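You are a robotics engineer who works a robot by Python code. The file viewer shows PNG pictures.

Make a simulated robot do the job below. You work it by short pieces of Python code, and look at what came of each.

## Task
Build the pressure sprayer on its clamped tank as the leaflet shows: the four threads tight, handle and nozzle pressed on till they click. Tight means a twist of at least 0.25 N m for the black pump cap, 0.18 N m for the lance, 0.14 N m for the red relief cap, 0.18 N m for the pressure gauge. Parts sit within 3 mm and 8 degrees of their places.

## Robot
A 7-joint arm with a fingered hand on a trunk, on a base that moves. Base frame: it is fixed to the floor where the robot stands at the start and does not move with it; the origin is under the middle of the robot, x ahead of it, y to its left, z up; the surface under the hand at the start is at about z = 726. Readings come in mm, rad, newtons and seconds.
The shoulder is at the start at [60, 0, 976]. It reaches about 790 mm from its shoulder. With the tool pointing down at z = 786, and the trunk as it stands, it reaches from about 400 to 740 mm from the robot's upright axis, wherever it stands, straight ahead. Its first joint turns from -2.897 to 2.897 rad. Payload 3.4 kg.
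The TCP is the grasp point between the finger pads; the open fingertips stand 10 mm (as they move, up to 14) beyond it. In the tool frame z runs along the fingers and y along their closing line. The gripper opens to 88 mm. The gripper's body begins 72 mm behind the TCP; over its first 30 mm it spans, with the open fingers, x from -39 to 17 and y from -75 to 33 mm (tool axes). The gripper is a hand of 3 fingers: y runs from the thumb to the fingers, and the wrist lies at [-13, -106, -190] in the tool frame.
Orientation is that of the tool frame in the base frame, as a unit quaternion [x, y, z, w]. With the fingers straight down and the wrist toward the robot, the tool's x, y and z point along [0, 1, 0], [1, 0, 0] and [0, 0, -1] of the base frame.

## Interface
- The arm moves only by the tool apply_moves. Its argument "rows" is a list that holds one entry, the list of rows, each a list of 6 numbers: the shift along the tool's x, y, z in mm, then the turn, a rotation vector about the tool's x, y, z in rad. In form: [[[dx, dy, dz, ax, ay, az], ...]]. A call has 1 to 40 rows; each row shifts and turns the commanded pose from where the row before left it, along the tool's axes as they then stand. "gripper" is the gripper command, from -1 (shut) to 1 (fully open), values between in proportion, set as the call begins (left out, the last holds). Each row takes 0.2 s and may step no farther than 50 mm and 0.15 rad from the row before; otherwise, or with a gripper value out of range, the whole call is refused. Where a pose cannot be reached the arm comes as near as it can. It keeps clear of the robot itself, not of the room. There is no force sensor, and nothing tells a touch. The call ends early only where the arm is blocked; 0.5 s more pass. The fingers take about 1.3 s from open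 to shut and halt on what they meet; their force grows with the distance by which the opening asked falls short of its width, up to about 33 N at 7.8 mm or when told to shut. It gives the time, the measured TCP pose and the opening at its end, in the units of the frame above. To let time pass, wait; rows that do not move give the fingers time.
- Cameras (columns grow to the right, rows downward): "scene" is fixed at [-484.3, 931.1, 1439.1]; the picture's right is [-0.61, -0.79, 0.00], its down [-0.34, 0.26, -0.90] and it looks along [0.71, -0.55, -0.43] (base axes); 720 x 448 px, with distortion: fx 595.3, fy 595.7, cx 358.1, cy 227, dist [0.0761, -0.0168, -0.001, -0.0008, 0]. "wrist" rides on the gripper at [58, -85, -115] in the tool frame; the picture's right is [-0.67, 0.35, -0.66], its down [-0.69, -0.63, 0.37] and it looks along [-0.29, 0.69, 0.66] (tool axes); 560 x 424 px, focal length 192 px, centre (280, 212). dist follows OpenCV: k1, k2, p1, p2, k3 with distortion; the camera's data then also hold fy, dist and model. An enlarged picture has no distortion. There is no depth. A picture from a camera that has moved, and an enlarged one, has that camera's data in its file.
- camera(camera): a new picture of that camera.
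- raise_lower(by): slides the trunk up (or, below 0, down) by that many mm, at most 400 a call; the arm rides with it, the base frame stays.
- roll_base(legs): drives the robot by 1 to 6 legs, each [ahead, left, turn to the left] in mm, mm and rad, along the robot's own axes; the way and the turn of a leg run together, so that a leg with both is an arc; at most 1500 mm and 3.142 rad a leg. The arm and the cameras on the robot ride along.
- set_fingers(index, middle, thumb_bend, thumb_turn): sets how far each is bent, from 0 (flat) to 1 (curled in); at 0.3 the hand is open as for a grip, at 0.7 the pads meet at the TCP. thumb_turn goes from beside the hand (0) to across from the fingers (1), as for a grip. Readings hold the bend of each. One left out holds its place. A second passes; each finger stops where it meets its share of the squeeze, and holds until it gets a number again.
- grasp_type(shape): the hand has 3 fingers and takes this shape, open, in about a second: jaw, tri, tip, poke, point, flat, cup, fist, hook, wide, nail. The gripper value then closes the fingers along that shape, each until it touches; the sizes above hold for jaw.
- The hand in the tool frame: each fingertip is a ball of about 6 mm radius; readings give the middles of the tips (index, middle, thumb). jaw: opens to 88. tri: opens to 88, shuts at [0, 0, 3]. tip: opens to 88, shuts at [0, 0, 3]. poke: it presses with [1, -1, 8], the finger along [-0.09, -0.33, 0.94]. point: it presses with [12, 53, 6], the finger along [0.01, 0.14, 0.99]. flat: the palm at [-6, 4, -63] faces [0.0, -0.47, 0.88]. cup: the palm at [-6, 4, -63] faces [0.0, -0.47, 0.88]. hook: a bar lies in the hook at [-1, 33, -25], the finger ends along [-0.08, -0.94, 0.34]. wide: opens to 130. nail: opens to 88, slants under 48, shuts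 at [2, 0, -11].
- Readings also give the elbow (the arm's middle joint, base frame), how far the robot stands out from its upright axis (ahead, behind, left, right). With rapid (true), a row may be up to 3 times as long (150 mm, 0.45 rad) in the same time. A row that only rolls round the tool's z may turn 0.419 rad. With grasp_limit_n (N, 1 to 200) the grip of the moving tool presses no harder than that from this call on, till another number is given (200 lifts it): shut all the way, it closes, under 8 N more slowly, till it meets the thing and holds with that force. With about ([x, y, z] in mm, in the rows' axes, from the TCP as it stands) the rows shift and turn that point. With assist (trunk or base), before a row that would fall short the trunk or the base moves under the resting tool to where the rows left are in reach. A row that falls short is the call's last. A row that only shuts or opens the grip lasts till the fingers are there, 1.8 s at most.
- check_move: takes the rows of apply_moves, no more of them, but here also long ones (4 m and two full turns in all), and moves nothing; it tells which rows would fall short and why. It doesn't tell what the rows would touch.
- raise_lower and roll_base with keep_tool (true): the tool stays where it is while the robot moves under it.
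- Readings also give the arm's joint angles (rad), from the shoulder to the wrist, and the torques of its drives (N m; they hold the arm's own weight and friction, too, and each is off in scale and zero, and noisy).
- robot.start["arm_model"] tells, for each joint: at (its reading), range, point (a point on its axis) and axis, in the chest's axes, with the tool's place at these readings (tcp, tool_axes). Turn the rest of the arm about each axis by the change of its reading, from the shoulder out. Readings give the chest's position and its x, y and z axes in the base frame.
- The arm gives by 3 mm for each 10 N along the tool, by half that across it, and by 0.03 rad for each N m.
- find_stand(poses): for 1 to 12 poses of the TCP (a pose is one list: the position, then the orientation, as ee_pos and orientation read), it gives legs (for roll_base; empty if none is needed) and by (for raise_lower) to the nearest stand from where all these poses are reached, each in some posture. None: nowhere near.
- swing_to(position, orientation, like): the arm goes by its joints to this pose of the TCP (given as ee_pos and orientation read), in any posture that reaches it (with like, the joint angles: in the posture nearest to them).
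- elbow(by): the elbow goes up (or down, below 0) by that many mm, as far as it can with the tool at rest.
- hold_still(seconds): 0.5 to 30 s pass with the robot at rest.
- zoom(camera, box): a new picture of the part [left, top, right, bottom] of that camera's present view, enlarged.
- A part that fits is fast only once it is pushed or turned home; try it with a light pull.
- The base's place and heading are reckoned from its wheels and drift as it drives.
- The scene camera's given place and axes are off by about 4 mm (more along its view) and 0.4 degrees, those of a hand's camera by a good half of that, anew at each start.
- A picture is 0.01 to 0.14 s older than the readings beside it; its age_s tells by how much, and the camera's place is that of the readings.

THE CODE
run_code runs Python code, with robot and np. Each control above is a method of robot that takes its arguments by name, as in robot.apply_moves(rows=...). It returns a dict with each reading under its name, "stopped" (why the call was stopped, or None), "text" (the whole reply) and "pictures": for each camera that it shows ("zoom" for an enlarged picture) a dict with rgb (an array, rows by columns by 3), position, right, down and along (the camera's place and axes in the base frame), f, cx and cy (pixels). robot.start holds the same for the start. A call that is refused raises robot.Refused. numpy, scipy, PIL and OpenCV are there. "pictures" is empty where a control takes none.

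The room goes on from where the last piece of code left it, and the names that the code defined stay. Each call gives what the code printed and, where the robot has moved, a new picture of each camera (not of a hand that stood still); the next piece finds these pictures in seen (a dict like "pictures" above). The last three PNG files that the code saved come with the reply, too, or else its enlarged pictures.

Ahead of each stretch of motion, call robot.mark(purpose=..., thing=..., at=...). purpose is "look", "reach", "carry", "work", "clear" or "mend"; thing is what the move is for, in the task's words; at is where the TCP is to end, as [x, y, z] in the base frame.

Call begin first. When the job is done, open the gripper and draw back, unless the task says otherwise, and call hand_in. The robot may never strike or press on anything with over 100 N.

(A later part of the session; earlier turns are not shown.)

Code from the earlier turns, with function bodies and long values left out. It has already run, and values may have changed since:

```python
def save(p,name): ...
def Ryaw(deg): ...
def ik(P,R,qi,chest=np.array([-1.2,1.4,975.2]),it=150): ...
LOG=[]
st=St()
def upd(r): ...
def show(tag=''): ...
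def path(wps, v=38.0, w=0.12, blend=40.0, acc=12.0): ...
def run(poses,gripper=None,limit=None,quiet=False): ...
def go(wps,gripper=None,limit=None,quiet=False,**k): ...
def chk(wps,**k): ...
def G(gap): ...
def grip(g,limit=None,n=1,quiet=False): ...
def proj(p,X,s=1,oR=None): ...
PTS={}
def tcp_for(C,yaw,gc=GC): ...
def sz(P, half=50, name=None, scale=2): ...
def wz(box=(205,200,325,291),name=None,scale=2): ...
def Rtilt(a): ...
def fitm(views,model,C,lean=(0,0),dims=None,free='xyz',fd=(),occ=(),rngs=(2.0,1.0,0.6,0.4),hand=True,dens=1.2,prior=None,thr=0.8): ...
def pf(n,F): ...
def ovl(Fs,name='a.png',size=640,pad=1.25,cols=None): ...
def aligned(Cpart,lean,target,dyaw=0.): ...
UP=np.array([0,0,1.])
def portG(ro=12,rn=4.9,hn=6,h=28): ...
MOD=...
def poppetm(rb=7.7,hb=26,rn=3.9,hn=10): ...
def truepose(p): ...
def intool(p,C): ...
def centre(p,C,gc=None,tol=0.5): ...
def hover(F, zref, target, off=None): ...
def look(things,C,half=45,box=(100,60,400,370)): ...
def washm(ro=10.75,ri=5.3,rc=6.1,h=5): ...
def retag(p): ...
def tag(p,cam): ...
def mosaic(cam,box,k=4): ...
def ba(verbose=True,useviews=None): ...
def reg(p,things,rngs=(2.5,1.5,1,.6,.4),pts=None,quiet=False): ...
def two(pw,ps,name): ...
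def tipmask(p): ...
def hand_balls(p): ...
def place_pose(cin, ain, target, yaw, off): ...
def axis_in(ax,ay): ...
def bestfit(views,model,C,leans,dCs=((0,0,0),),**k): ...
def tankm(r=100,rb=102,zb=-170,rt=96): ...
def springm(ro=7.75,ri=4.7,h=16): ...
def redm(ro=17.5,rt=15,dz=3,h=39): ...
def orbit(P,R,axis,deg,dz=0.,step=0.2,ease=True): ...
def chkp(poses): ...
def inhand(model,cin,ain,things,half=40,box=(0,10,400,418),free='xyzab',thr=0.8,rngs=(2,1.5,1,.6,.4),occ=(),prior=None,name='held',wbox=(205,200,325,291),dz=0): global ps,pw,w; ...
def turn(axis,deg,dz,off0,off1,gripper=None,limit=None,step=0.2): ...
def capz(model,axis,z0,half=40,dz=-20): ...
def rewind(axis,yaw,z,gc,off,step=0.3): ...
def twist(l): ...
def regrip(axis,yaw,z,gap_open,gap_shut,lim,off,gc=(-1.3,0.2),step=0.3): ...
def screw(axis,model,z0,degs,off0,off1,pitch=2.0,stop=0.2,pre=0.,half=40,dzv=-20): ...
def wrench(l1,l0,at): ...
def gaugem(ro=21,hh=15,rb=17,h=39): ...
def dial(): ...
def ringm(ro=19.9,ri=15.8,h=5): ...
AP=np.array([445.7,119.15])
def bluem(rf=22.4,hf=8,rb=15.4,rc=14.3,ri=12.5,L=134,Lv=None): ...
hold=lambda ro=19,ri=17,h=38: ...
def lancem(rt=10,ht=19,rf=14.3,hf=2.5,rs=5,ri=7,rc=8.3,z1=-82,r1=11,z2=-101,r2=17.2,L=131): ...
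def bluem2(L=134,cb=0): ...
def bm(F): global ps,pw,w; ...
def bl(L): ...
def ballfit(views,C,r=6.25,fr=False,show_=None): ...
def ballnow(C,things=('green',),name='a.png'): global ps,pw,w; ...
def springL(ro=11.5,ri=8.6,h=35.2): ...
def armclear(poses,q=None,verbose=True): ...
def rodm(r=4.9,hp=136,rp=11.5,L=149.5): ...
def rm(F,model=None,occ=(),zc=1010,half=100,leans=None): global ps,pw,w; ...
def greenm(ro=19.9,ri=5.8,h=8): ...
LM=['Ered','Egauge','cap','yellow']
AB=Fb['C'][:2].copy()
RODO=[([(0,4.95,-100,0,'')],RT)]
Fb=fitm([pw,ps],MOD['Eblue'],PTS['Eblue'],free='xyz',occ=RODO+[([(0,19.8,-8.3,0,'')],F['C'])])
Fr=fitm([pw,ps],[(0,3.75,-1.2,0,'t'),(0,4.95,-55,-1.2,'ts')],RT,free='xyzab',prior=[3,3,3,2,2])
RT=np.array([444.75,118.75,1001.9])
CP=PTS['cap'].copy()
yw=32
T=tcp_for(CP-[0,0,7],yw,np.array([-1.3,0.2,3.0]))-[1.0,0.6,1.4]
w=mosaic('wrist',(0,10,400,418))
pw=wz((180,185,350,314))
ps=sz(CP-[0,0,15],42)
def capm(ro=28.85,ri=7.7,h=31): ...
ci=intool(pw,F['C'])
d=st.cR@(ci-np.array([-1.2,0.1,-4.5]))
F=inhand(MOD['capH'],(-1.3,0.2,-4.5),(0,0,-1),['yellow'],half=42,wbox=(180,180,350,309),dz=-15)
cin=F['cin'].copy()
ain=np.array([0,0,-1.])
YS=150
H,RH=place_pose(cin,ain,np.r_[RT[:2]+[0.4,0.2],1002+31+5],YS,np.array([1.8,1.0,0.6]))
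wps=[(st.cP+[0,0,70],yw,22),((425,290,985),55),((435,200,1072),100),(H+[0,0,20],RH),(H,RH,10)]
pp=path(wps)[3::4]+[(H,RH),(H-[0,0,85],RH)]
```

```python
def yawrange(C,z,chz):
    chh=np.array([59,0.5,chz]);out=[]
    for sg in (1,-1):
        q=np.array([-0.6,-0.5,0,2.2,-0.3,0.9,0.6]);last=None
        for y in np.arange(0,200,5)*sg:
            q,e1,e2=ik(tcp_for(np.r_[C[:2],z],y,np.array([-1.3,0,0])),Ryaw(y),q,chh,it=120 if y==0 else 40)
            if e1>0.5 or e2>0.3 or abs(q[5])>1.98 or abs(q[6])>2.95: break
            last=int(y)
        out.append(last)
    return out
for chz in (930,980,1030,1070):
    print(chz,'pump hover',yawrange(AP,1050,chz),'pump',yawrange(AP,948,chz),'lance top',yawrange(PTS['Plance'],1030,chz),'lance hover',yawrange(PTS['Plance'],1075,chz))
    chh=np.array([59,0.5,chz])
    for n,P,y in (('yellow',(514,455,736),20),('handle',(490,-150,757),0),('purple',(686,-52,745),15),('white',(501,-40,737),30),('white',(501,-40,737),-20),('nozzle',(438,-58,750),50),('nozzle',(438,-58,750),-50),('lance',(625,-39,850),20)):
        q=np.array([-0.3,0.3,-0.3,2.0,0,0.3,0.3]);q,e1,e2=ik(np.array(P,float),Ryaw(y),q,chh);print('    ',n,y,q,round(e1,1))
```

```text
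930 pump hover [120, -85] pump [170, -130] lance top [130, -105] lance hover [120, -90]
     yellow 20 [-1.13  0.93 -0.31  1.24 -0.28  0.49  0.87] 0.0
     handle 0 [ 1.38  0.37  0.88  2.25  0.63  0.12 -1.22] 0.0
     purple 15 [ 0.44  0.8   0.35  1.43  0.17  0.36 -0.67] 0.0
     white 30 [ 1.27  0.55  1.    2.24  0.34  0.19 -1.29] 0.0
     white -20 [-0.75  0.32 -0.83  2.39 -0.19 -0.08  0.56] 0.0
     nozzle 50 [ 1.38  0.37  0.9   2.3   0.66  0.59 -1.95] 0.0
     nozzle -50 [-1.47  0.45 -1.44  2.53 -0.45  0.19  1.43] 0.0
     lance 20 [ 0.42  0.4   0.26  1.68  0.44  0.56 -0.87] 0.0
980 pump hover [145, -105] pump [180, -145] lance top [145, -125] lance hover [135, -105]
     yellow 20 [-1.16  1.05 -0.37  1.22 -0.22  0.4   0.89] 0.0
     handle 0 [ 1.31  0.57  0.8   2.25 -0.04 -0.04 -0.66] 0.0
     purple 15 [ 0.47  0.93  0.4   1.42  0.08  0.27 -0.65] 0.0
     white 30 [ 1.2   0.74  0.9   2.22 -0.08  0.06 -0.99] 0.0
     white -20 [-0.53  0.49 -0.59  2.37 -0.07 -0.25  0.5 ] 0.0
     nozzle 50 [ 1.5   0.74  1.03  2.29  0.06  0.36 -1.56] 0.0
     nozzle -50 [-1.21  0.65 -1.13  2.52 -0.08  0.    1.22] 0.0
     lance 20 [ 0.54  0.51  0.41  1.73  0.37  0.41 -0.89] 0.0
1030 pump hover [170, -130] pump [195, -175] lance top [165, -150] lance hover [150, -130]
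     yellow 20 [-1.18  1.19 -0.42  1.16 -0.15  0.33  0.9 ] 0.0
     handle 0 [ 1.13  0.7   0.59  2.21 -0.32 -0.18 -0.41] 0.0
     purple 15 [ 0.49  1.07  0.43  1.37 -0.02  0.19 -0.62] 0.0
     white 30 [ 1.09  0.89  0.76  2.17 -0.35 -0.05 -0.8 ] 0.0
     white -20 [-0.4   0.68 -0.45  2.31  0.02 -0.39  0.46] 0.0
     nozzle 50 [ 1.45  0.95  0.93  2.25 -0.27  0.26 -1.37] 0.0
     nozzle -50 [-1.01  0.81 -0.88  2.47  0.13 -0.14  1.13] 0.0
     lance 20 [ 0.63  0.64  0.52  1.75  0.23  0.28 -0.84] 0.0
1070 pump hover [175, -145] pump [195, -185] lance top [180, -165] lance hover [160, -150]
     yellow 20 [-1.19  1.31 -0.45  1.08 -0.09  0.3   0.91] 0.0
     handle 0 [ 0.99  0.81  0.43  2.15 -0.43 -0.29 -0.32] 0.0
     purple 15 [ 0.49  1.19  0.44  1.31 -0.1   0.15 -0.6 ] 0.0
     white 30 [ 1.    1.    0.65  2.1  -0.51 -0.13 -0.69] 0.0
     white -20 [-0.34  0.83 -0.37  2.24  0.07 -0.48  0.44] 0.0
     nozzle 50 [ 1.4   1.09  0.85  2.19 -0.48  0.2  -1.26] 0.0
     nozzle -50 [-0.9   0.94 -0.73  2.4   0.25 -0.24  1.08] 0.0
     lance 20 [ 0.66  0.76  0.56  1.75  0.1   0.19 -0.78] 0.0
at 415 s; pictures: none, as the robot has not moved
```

```python
robot.mark(purpose='carry',thing='black pump cap',at=[445.5,119,952])
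r=robot.raise_lower(by=100);upd(r);st.cP=st.cP+100*UP;show()
YS=160
H,RH=place_pose(cin,ain,np.r_[RT[:2]+[0.4,0.2],1002+31+5],YS,np.array([1.8,1.0,0.6]));print(H)
wps=[((425,300,985),62),((435,200,1072),110),(H+[0,0,20],RH),(H,RH,10)]
armclear(path(wps));chk(wps)
pp=path(wps)[3::4]+[(H,RH),(H-[0,0,85],RH)]
for dg in (-300,-315,-330): chkp(pp+orbit(H-[0,0,85],RH,AP,dg,-1.5,step=0.25,ease=False))
```

```text
t=416.7 P [427.9 344.6 854. ] yaw 32.4 lean [-0.05  0.16] | cmd-P [-0.39  0.27 -1.52] rot [ 0.16  0.04 -0.36] | gap 53.1 stopped None
    q [-1.29  0.42 -0.46  2.05 -0.39  0.1   0.74] tq [0.67, -5.05, -1.02, -4.84, 0.04, -0.51, 0.0] chest [59.3, 0.9, 1029.4] tips [[4.3, 32.2, 2.8], [-9.6, 32.2, 3.5], [-0.3, -33.0, 2.3]]
[ 443.72  117.66 1033.41]
{'red': (76, 0, 14), 'gauge': (132, 1, 14), 'pump': (132, 2, 14), 'lanceport': (170, 23, 19), 'tank': (98, 0, 15), 'lance': (296, 23, 19), 'rod': (83, 23, 19)} q [ 0.6   0.7   1.25  1.42 -0.12  1.84 -2.11]
24 every row is in reach
fingertips at the last pose, as now bent (base frame): [[414.0, 123.0, 1032.0], [418.0, 136.0, 1032.0], [477.0, 106.0, 1031.0]]
every row is in reach

every row is in reach

every row is in reach
at 417 s; pictures: scene, wrist
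```

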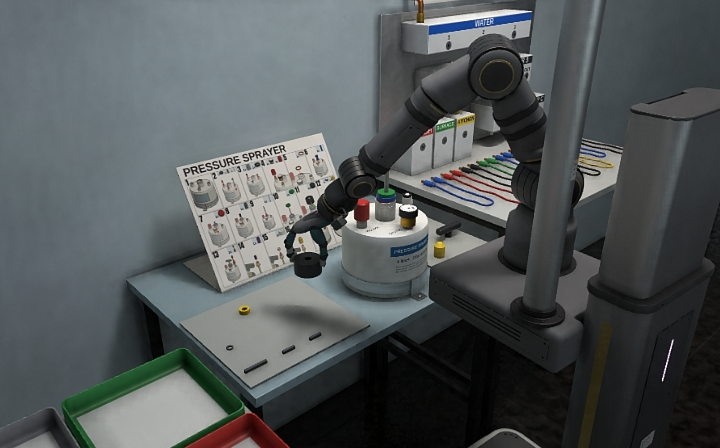

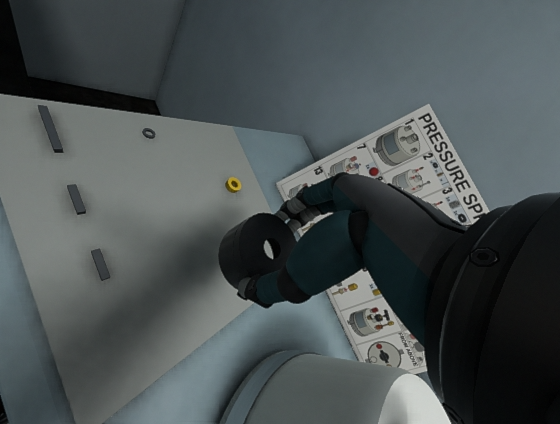

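```python
go(wps)
LM=['Ered','Egauge','Eblue']
F=inhand(MOD['capH'],cin,ain,LM,half=60,wbox=(170,180,345,312),dz=-40)
Fr=fitm([pw,ps],[(0,3.75,-1.2,0,'t'),(0,4.95,-55,-1.2,'ts')],RT,free='xy',occ=[(MOD['capH'],F['C'],F['lean'])],prior=[3,3,1,2,2]);pf('rod',Fr);print('bottom',F['C']-31*F['R'][:,2]);ovl([F,Fr],'a.png',pad=1.1)
```

```text
t=422.2 P [ 444.   116.9 1035.3] yaw 160.0 lean [0.15 0.38] | cmd-P [-0.28  0.76 -1.89] rot [ 0.38 -0.15 -0.05] | gap 52.7 stopped None
    q [ 0.09  0.41  0.4   1.4   0.24  1.88 -2.46] tq [0.36, -6.06, 0.87, -4.67, 0.18, 0.46, 0.05] chest [59.5, 0.5, 1030.5] tips [[4.8, 32.2, 3.9], [-8.9, 31.6, 3.9], [0.1, -31.9, 3.8]]
reg ['Ered 0.24', 'Egauge 0.50', 'Eblue 0.34'] res 0.1 true-ee [ 0.41  0.32 -0.99] true-cmd [ 0.69 -0.44  0.9 ] [-0.36  0.31  0.22]
held C [ 444.63  117.3  1038.35] lean [0.18 0.63] {} inl [0.78, 0.82]
   in tool [-0.11 -0.17 -4.05] [-0.21  0.22]
rod C [ 442.89  120.22 1001.9 ] lean [0. 0.] {} inl [0.0, 0.77]
bottom [ 444.53  116.95 1007.35]
at 422 s; pictures: scene, wrist, a.png
```

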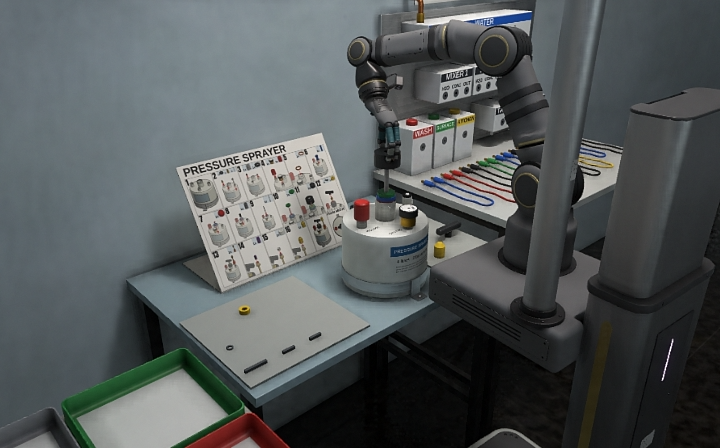

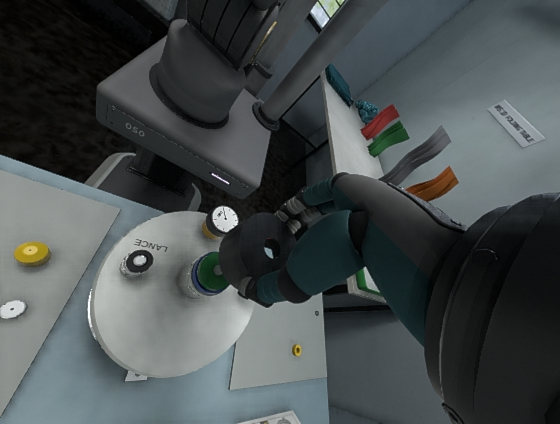

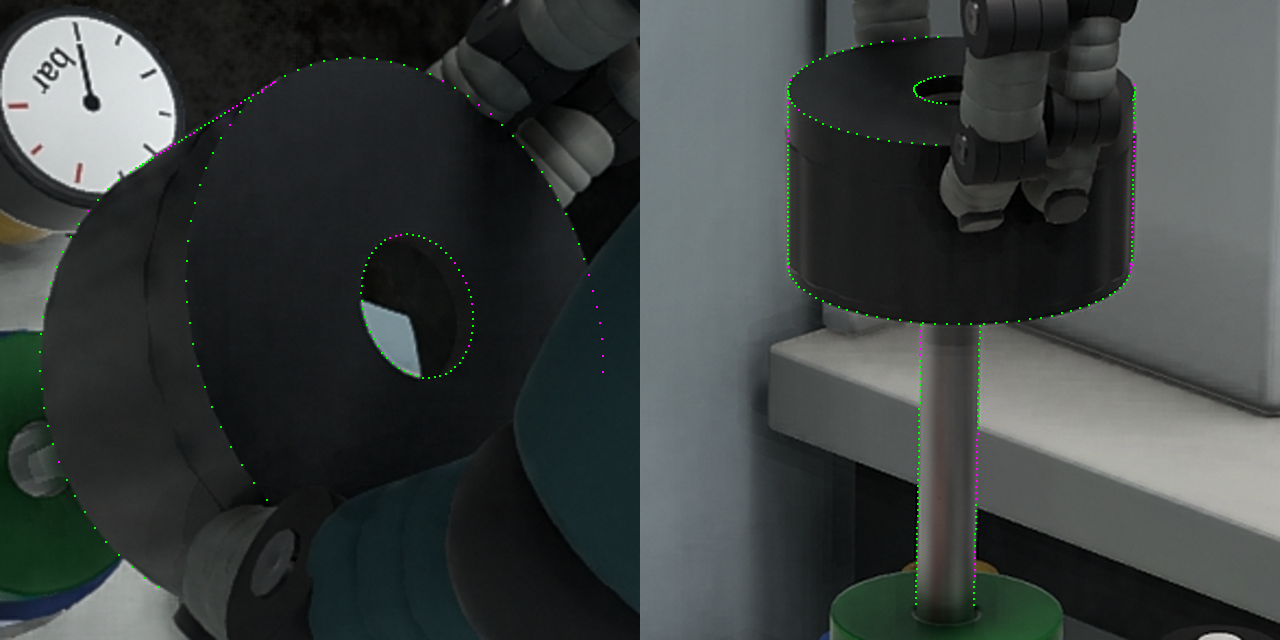

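```python
P1,R1=aligned(F['C'],F['lean']*0.7,np.r_[445.2,118.9,1034])
go([(P1,R1,5),(P1-[0,0,22],R1,10),(P1-[0,0,38],R1,5),(P1-[0,0,54],R1,8)],blend=2)
MOD['yellow']=[(6.3,11.4,-10,0,'tbs')]
w=mosaic('wrist',(0,10,400,418));save(w,'b.png')
F=inhand(MOD['capH'],F['cin'],F['ain'],['Egauge','yellow'],half=50,wbox=(160,180,345,320),dz=-30,occ=RODO);ovl([F],'a.png',pad=1.5)
print([(n,proj(w,PTS[n]).round()) for n in ('nozzle','white','matRfl','matLbr')])
```

```text
t=424.7 P [445.6 117.7 976.1] yaw 160.2 lean [ 0.26 -0.38] | cmd-P [-1.3   1.61 -1.04] rot [ 0.07 -0.39 -0.21] | gap 51.8 stopped None
    q [ 0.09  0.46  0.39  1.52  0.21  1.71 -2.51] tq [0.55, -6.08, 0.98, -4.61, 0.18, 0.4, -0.02] chest [59.5, 0.6, 1030.5] tips [[5.4, 32.5, 2.9], [-8.9, 31.6, 3.9], [0.4, -33.2, 2.1]]
reg ['Egauge 0.44', 'yellow 0.71'] res 0.1 true-ee [-0.23  0.86 -0.58] true-cmd [ 1.07 -0.75  0.46] [-0.11  0.41  0.32]
held C [446.32 118.94 979.41] lean [0.88 1.65] {} inl [0.34, 0.78]
   in tool [-0.69 -0.74 -3.89] [-2.06  0.11]
[('nozzle', array([ 52., 896.])), ('white', array([ -42., 1180.])), ('matRfl', array([489., 732.])), ('matLbr', array([ 974., 1548.]))]
at 425 s; pictures: scene, wrist, b.png, a.png
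```

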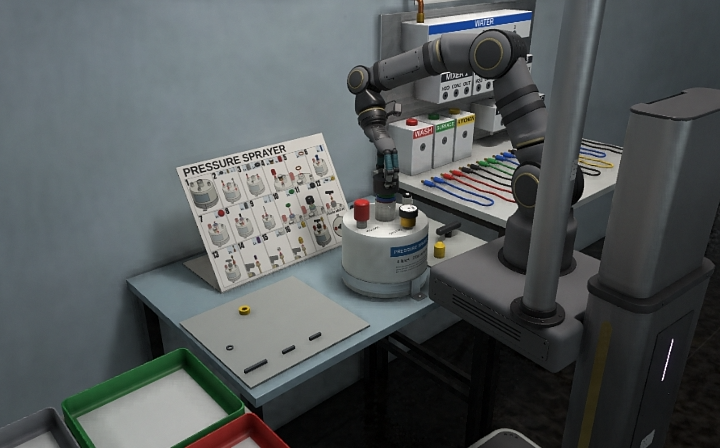

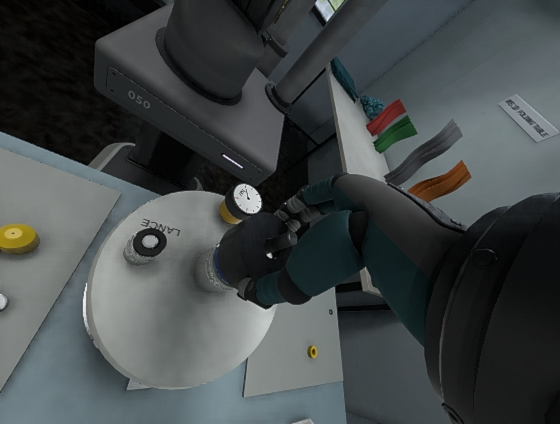

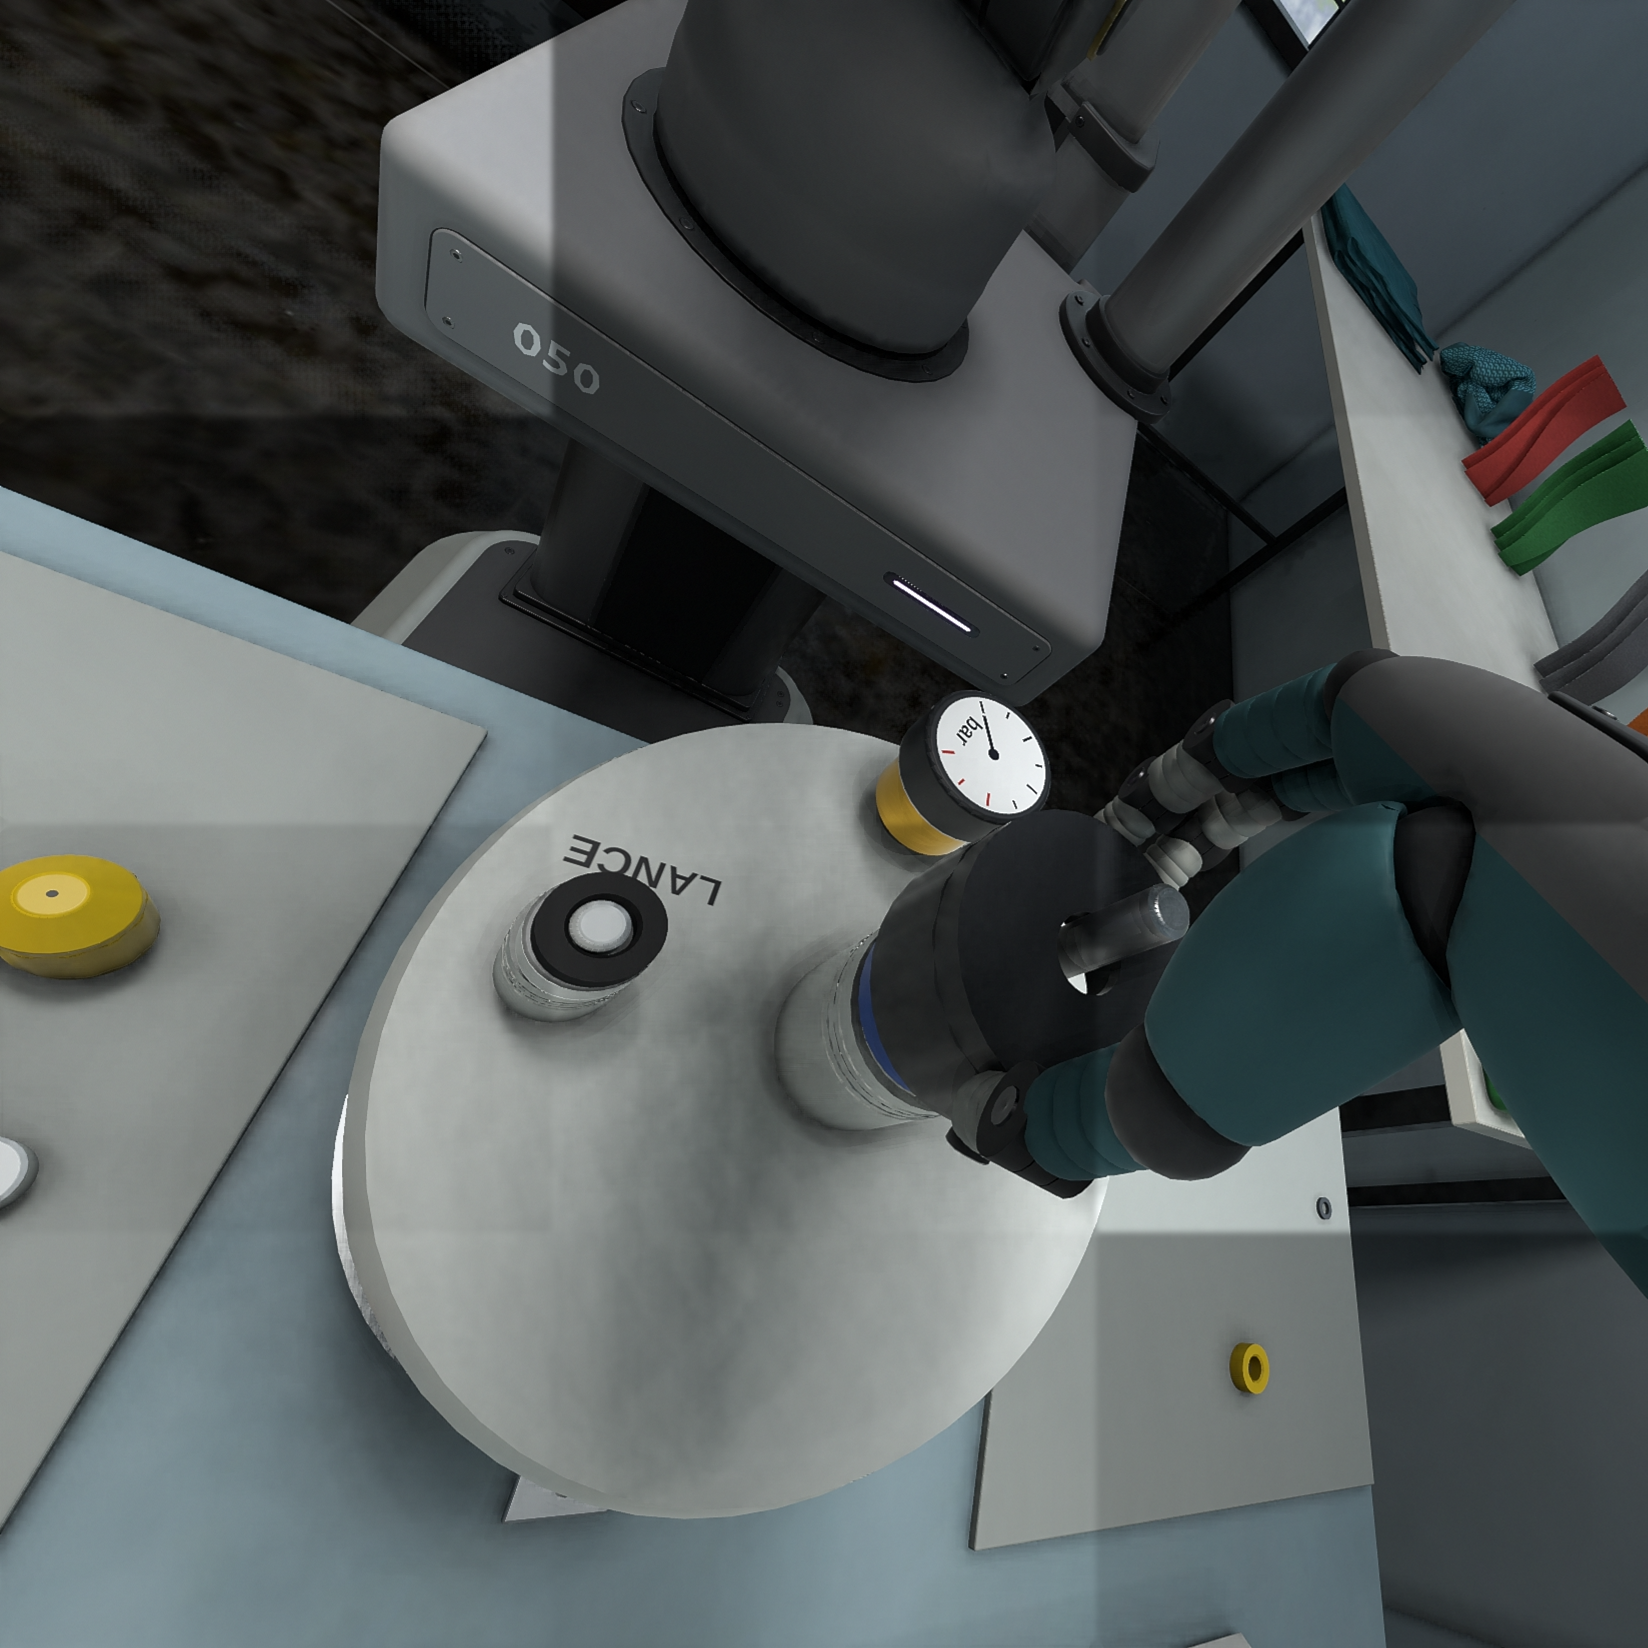

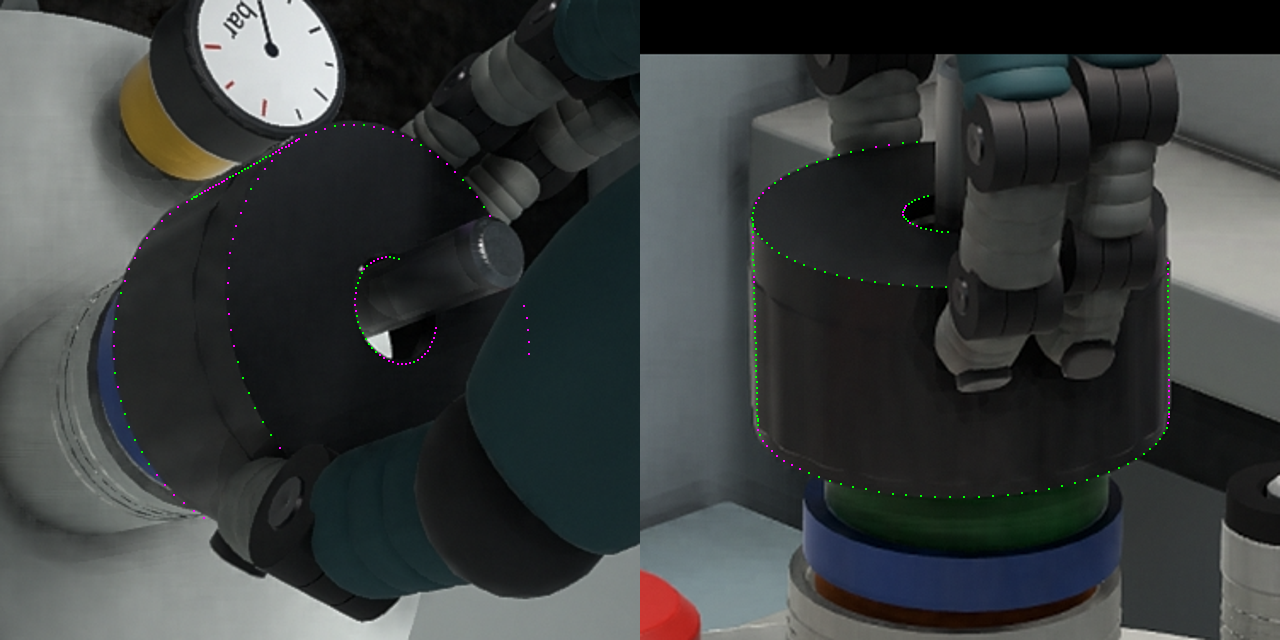

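```python
pts={'nozzle':(52,894),'matRfl':(487,731),'matLbr':(974,1549),'matLbl':(1374,1483)}
MOD['neck']=[(0,23.5,-45,-12,'sb')];PTS['neck']=np.array([445.75,119.15,926.0])
reg(w,['Egauge','yellow','Erod'],pts=pts);pw['dv']=w['dv']
F=bestfit([pw,ps],MOD['capH'],F['C'],[F['lean'],(0,0)],rngs=(2,1.5,1,.6,.4),occ=RODO);pf('cap',F);F['cin']=intool(pw,F['C']);F['ain']=truepose(pw)[1].T@F['R'][:,2];print('bottom',F['C']-31*F['R'][:,2])
Fn=fitm([pw,ps],MOD['neck'],PTS['neck'],free='xy',occ=[(MOD['capH'],F['C'],F['lean'])]);pf('neck',Fn)
Fb=fitm([pw,ps],MOD['Eblue'],PTS['Eblue'],free='xy',occ=[(MOD['capH'],F['C'],F['lean']),([(0,19.8,-8.3,0,'')],PTS['Egreen'])]);pf('blue',Fb)
ovl([F,Fn,Fb],'a.png',pad=1.15,size=750)
```

```text
reg ['Egauge 0.51', 'yellow 0.66', 'Erod 0.55'] res 1.4 true-ee [ 0.69  1.51 -0.86] true-cmd [ 1.98 -0.09  0.18] [-0.15  0.57  0.36]
cap C [446.66 118.88 979.29] lean [0.99 1.66] {} inl [0.6, 0.79]
bottom [446.12 117.98 948.31]
neck C [445.06 119.91 926.  ] lean [0. 0.] {} inl [0.39, 0.83]
blue C [445.23 118.41 936.87] lean [0. 0.] {} inl [0.91, 0.9]
at 425 s; pictures: a.png
```

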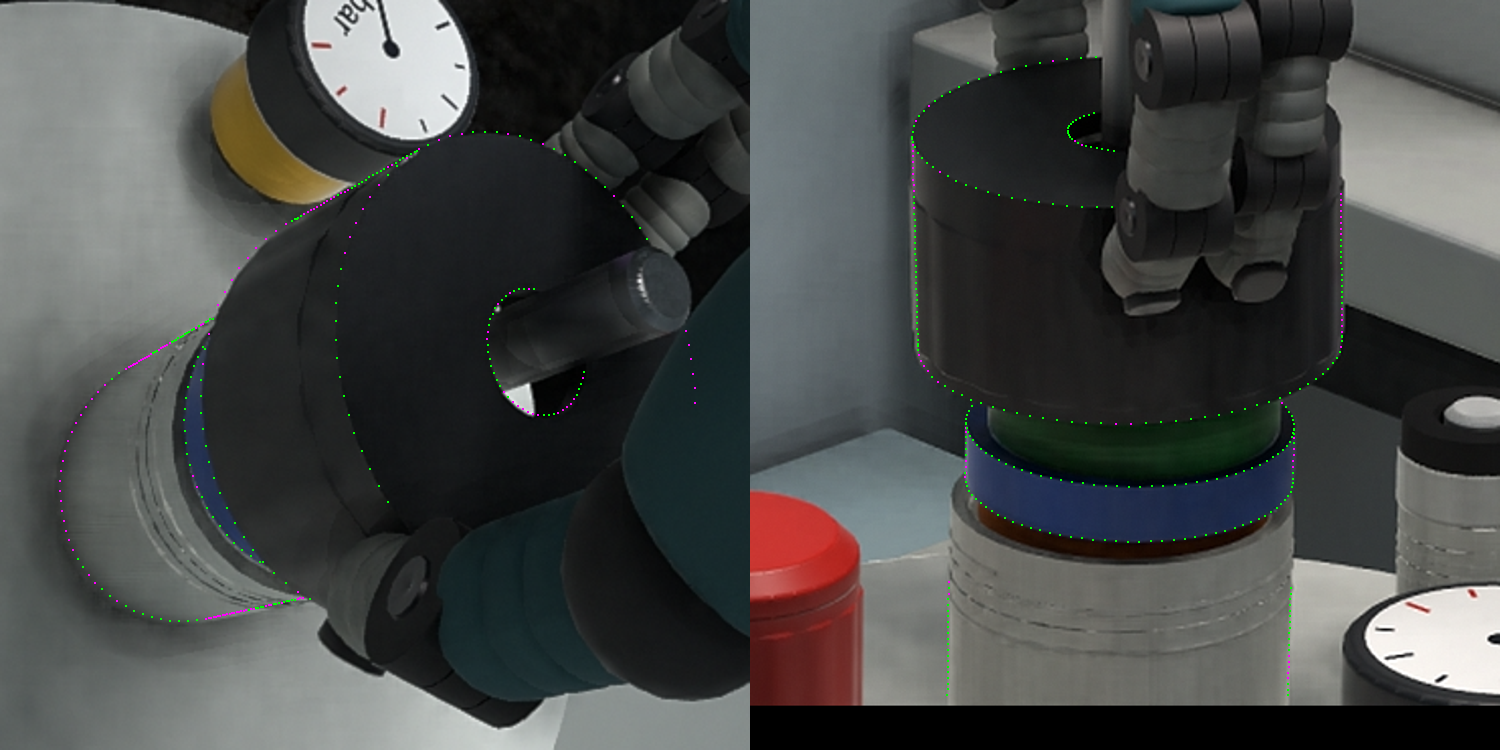

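```python
Cb=F['C']-31*F['R'][:,2];l0=LOG[-1]
P1,R1=aligned(Cb,F['lean']*0.9,np.r_[445.55,118.95,944])
go([(P1,R1,3),(P1-[0,0,17],R1,4)],blend=0.5)
print(wrench(LOG[-1],l0,st.P)[0])
def capnow(F,dz=0):
    global w,pw,ps
    w=mosaic('wrist',(0,10,400,418));reg(w,['Egauge','yellow','Ehead']);P,R=truepose(w);C=P+R@F['cin']
    pw=wz((160,180,345,320));pw['dv']=w['dv'];ps=sz(C-[0,0,22],45)
    Fn=bestfit([pw,ps],MOD['capH'],C+[0,0,dz],[(0,0),(1,1),(-1,-1)],rngs=(2,1.5,1,.6,.4),occ=RODO);pf('cap',Fn);Fn['cin']=intool(pw,Fn['C']);print('   bottom',Fn['C']-31*Fn['R'][:,2],'in tool',Fn['cin']);return Fn
# lance seal as one more landmark, from the registered view just taken
Fs=fitm([w,sz(np.array([450.5,47.3,912]),25)],MOD['washA'],[450.7,47.4,919.0],free='xyz');pf('seal',Fs);PTS['Ehead']=Fs['C'].copy();MOD['Ehead']=MOD['washA']
F=capnow(F);ovl([F],'a.png',pad=1.5)
```

```text
t=426.8 P [445.6 118.9 955.9] yaw 160.2 lean [-0.88 -1.74] | cmd-P [-2.28  0.68 -2.15] rot [ 0.2  -0.13 -0.21] | gap 51.8 stopped None
    q [ 0.1   0.47  0.39  1.58  0.22  1.63 -2.56] tq [0.57, -5.93, 0.85, -4.82, 0.03, 0.49, 0.03] chest [59.5, 0.7, 1030.5] tips [[5.4, 32.5, 2.9], [-8.9, 31.6, 3.9], [0.4, -33.2, 2.1]]
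[ 2.06  0.19  0.27 -0.21  0.41  0.14]
seal C [450.96  48.52 918.87] lean [0. 0.] {} inl [0.71, 0.67]
reg ['Egauge 0.60', 'yellow 0.67', 'Ehead 0.70'] res 0.4 true-ee [ 0.07  0.38 -0.8 ] true-cmd [ 2.36 -0.3   1.36] [-0.21  0.2   0.34]
cap C [445.96 119.12 958.84] lean [0.16 0.17] {} inl [0.69, 0.75]
   bottom [445.88 119.03 927.84] in tool [-0.07 -0.34 -3.73]
at 427 s; pictures: scene, wrist, a.png
```

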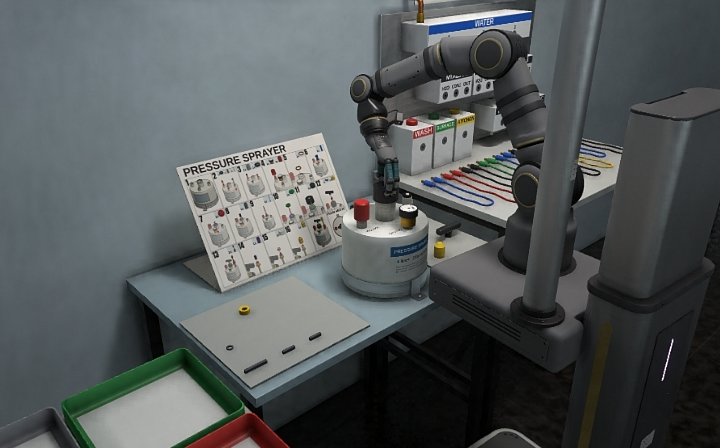

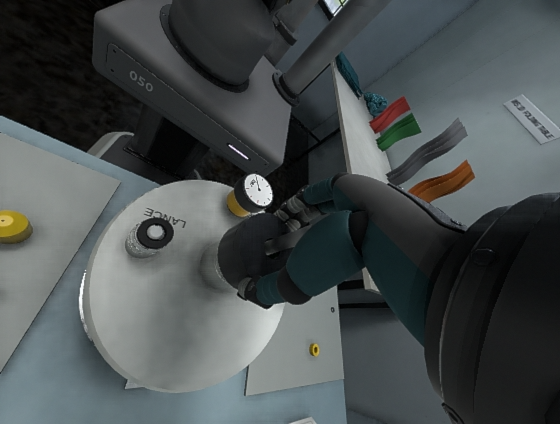

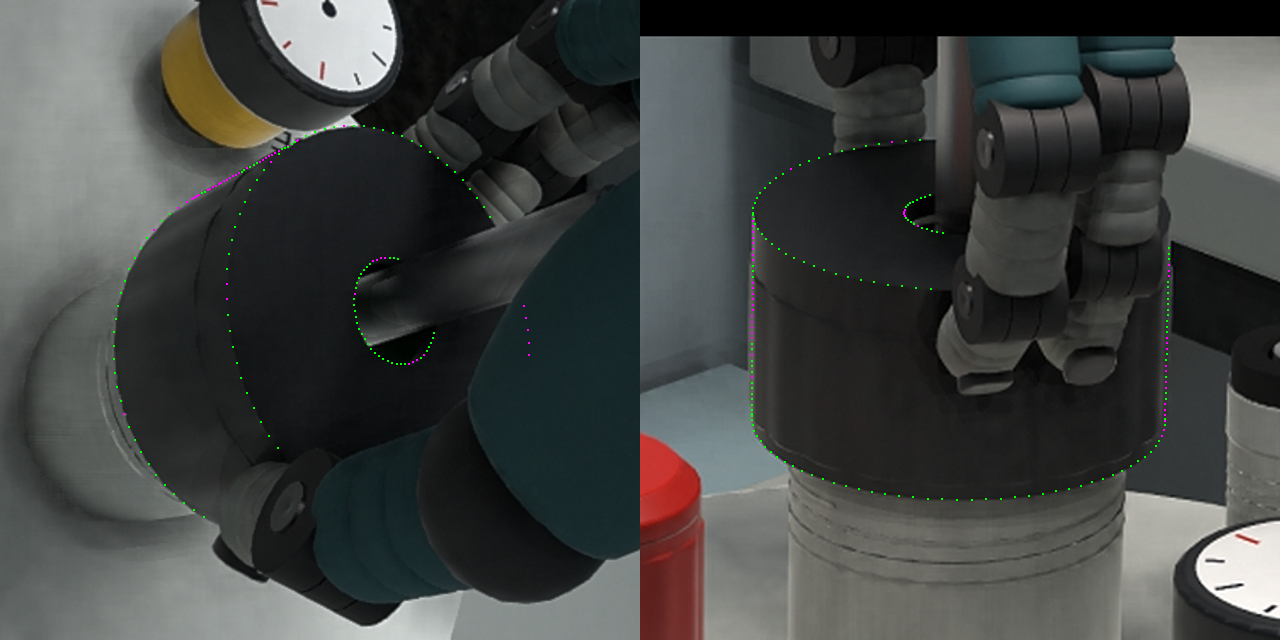

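```python
l0=LOG[-1]
go([(st.cP+[-0.15,0.1,-7.0],st.cR,2.5)])
print(wrench(LOG[-1],l0,st.P)[0])
F=capnow(F,dz=0.5);ovl([F],'a.png',pad=1.5)
```

```text
t=428.0 P [444.5 118.3 950.2] yaw 160.2 lean [-0.97 -1.8 ] | cmd-P [-1.33  1.38 -3.45] rot [ 0.14 -0.04 -0.21] | gap 51.7 stopped None
    q [ 0.1   0.47  0.39  1.59  0.21  1.62 -2.56] tq [0.44, -4.51, 0.35, -2.83, -0.28, -0.02, 0.0] chest [59.3, 0.6, 1030.6] tips [[5.4, 32.5, 2.9], [-8.9, 30.9, 2.6], [0.3, -34.0, 2.3]]
[-5.75 -1.14 -6.41  0.24 -1.02 -0.3 ]
reg ['Egauge 0.63', 'yellow 0.74', 'Ehead 0.68'] res 0.6 true-ee [ 0.53  0.85 -0.21] true-cmd [ 1.86 -0.53  3.24] [-0.21  0.08  0.34]
cap C [445.62 118.83 954.44] lean [ 6.43 -5.82] {} inl [0.53, 0.35]
   bottom [442.15 121.97 923.79] in tool [-0.05 -0.69 -4.44]
at 428 s; pictures: scene, wrist, a.png
```

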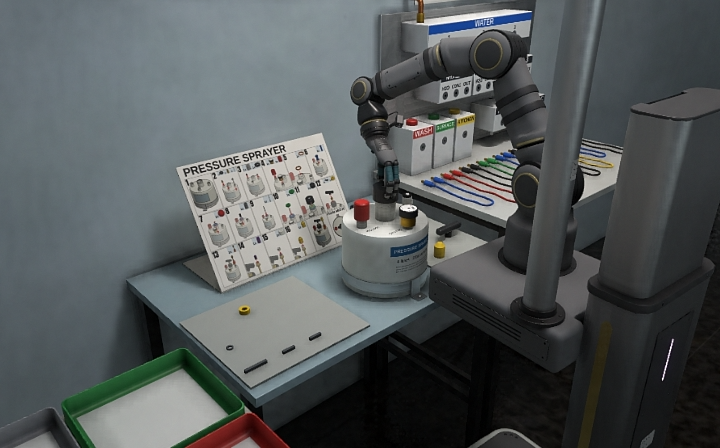

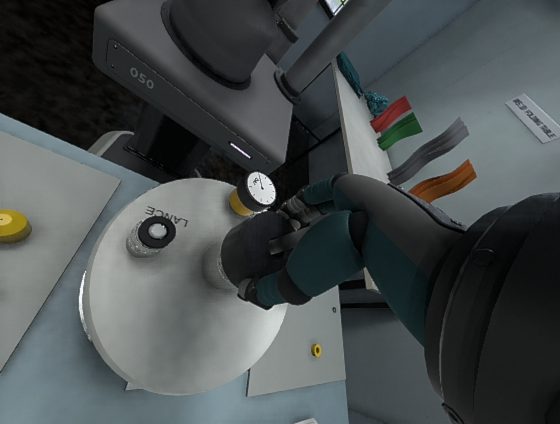

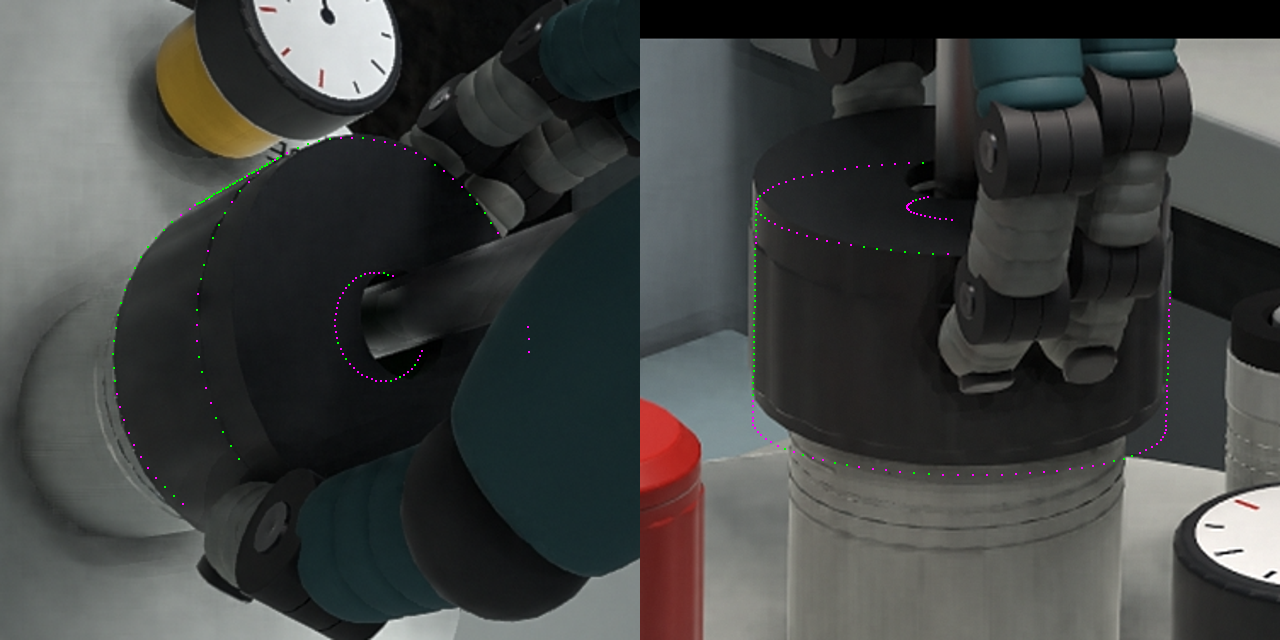

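```python
F=bestfit([pw,ps],MOD['capH'],[445.8,119.1,958.5],[(0,0),(1,1),(-1,-1)],rngs=(2,1.5,1,.6,.4),occ=RODO);pf('cap',F);F['cin']=intool(pw,F['C']);print('bottom',F['C']-31*F['R'][:,2],F['cin'])
ovl([F],'a.png',pad=1.3);p=sz(np.r_[AP,930],28,'b.png')
```

```text
cap C [445.88 119.11 958.79] lean [0.06 0.3 ] {} inl [0.65, 0.82]
bottom [445.85 118.95 927.79] [-0.55 -0.87 -8.78]
at 428 s; pictures: a.png, b.png
```

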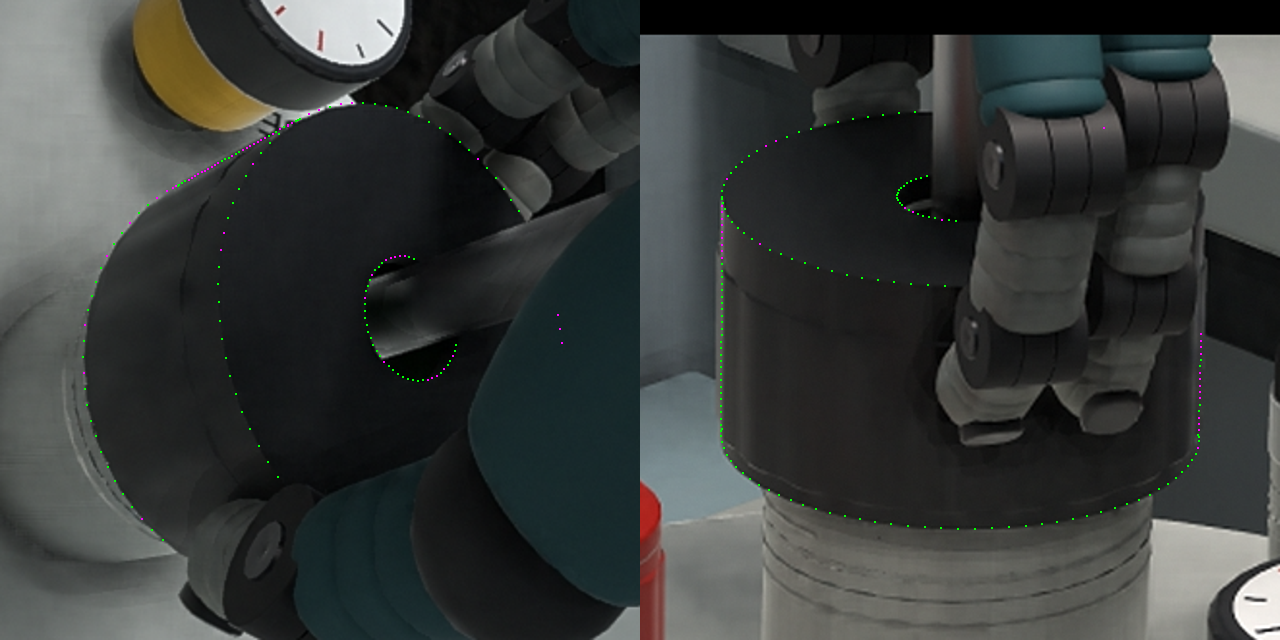

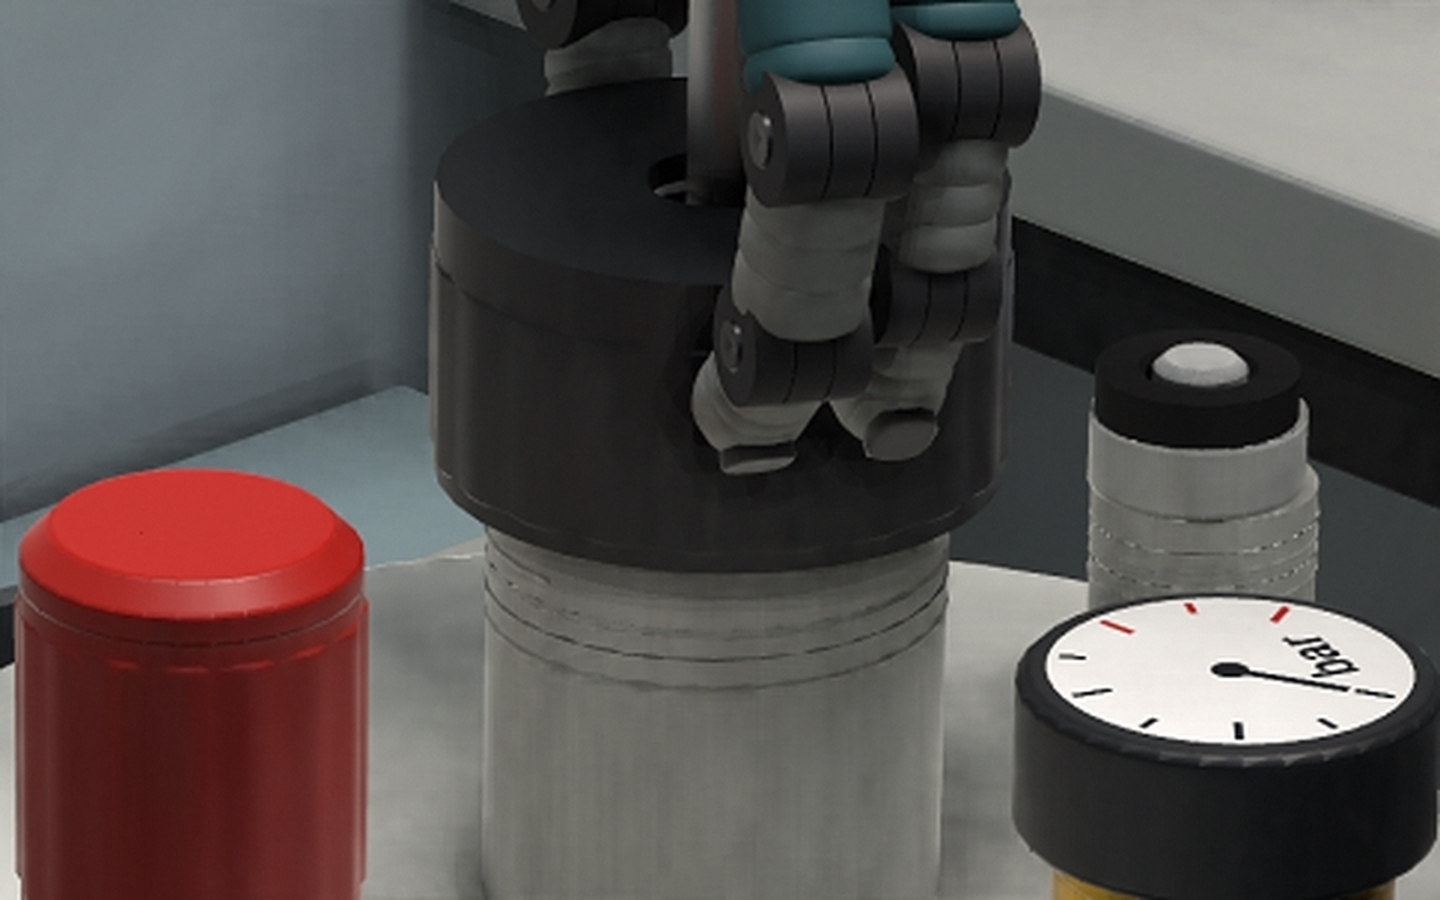

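```python
AP2=np.array([445.8,119.1])
robot.mark(purpose='work',thing='black pump cap',at=[445.8,119.1,947])
zc=screw(AP2,MOD['capH'],958.8,[120,200],(1.9,-0.4),(1.9,1.2),pitch=3.0,pre=0.0,half=45,stop=0.3)
```

```text
t=432.2 P [444.9 119.3 947.6] yaw 40.2 lean [-0.92  1.82] | cmd-P [-0.48  0.15 -1.85] rot [-0.03 -0.25 -0.2 ] | gap 50.8 stopped None
    q [ 0.21 -0.21  0.38  2.39  0.81  0.5  -1.18] tq [-0.32, -1.46, -0.14, -3.89, 0.2, 0.36, 0.06] chest [59.0, 0.3, 1030.6] tips [[5.4, 32.5, 2.9], [-10.6, 30.4, 3.7], [0.7, -33.0, 2.3]]
   turned 120 twist -0.01 z 957.88 (0.80) drop 0.92
 t=437.6 P [444.7 118.2 945.5] yaw -159.8 lean [ 0.94 -2.05] | cmd-P [-1.48 -0.63 -1.42] rot [ 0.08 -0.47 -0.21] | gap 52.2 stopped None
    q [ 1.96 -0.97  1.83  1.51  0.63  1.97  2.55] tq [0.69, 6.02, -4.77, -1.92, -0.49, 0.4, 0.09] chest [58.9, 0.5, 1029.8] tips [[5.7, 31.1, 3.9], [-9.3, 31.7, 3.1], [-0.2, -34.5, 1.8]]
   turned 320 twist 0.04 z 956.22 (0.73) drop 1.66
at 438 s; pictures: scene, wrist, a.png
```

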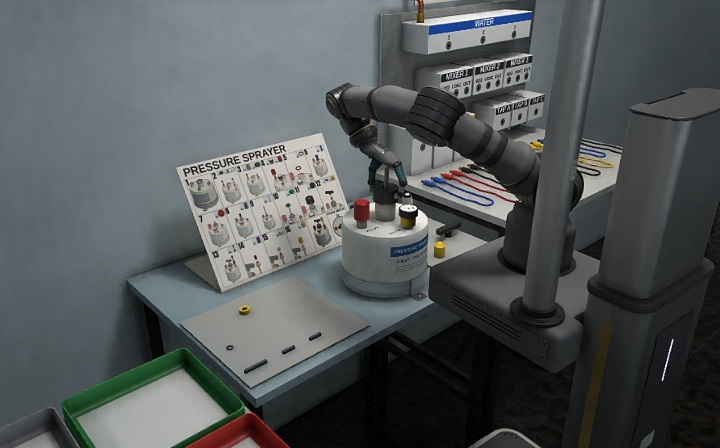

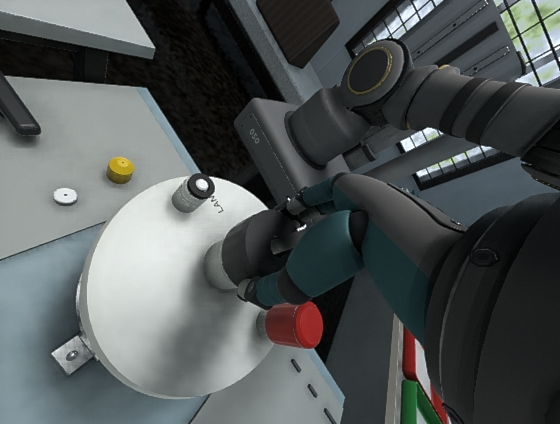

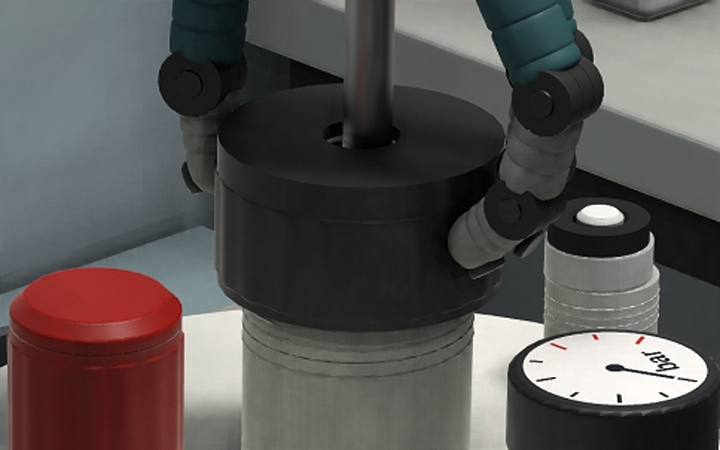

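```python
chkp(rewind(AP2,160,zc-5.0,np.array((-0.9,-0.2)),(1.9,-0.4,1.3)))
regrip(AP2,160,zc-5.0,66,51,14,(1.9,-0.4,1.3),gc=(-0.9,-0.2))
zc=screw(AP2,MOD['capH'],zc,[320],(1.9,-0.4),(1.7,0.8),pitch=3.0,pre=0.3,half=45,stop=0.3)
```

```text
every row is in reach

 t=445.1 P [443.  118.  950.5] yaw 160.2 lean [0.09 0.07] | cmd-P [ 0.4   0.72 -0.58] rot [ 0.07 -0.09 -0.21] | gap 51.3 stopped None
    q [-0.48  0.48 -0.34  1.57  0.44  1.71 -2.74] tq [-0.36, -6.33, -0.51, -4.01, 0.17, 1.38, 0.05] chest [59.1, 1.1, 1031.5] tips [[5.2, 32.0, 3.1], [-8.9, 30.7, 3.4], [0.1, -33.3, 1.6]]
 t=451.7 P [446.5 119.  947.7] yaw -159.8 lean [0.29 0.22] | cmd-P [-2.28 -1.61 -0.75] rot [ 0.22 -0.29 -0.2 ] | gap 51.8 stopped None
    q [ 1.99 -0.89  1.94  1.49  0.54  1.92  2.64] tq [1.15, 6.26, -5.32, -3.14, -0.51, 0.22, 0.12] chest [58.6, 1.7, 1031.1] tips [[5.5, 33.3, 3.2], [-9.5, 32.4, 3.3], [-1.2, -33.9, 1.7]]
   turned 320 twist 0.06 z 953.60 (0.82) drop 2.61
at 452 s; pictures: scene, wrist, a.png
```

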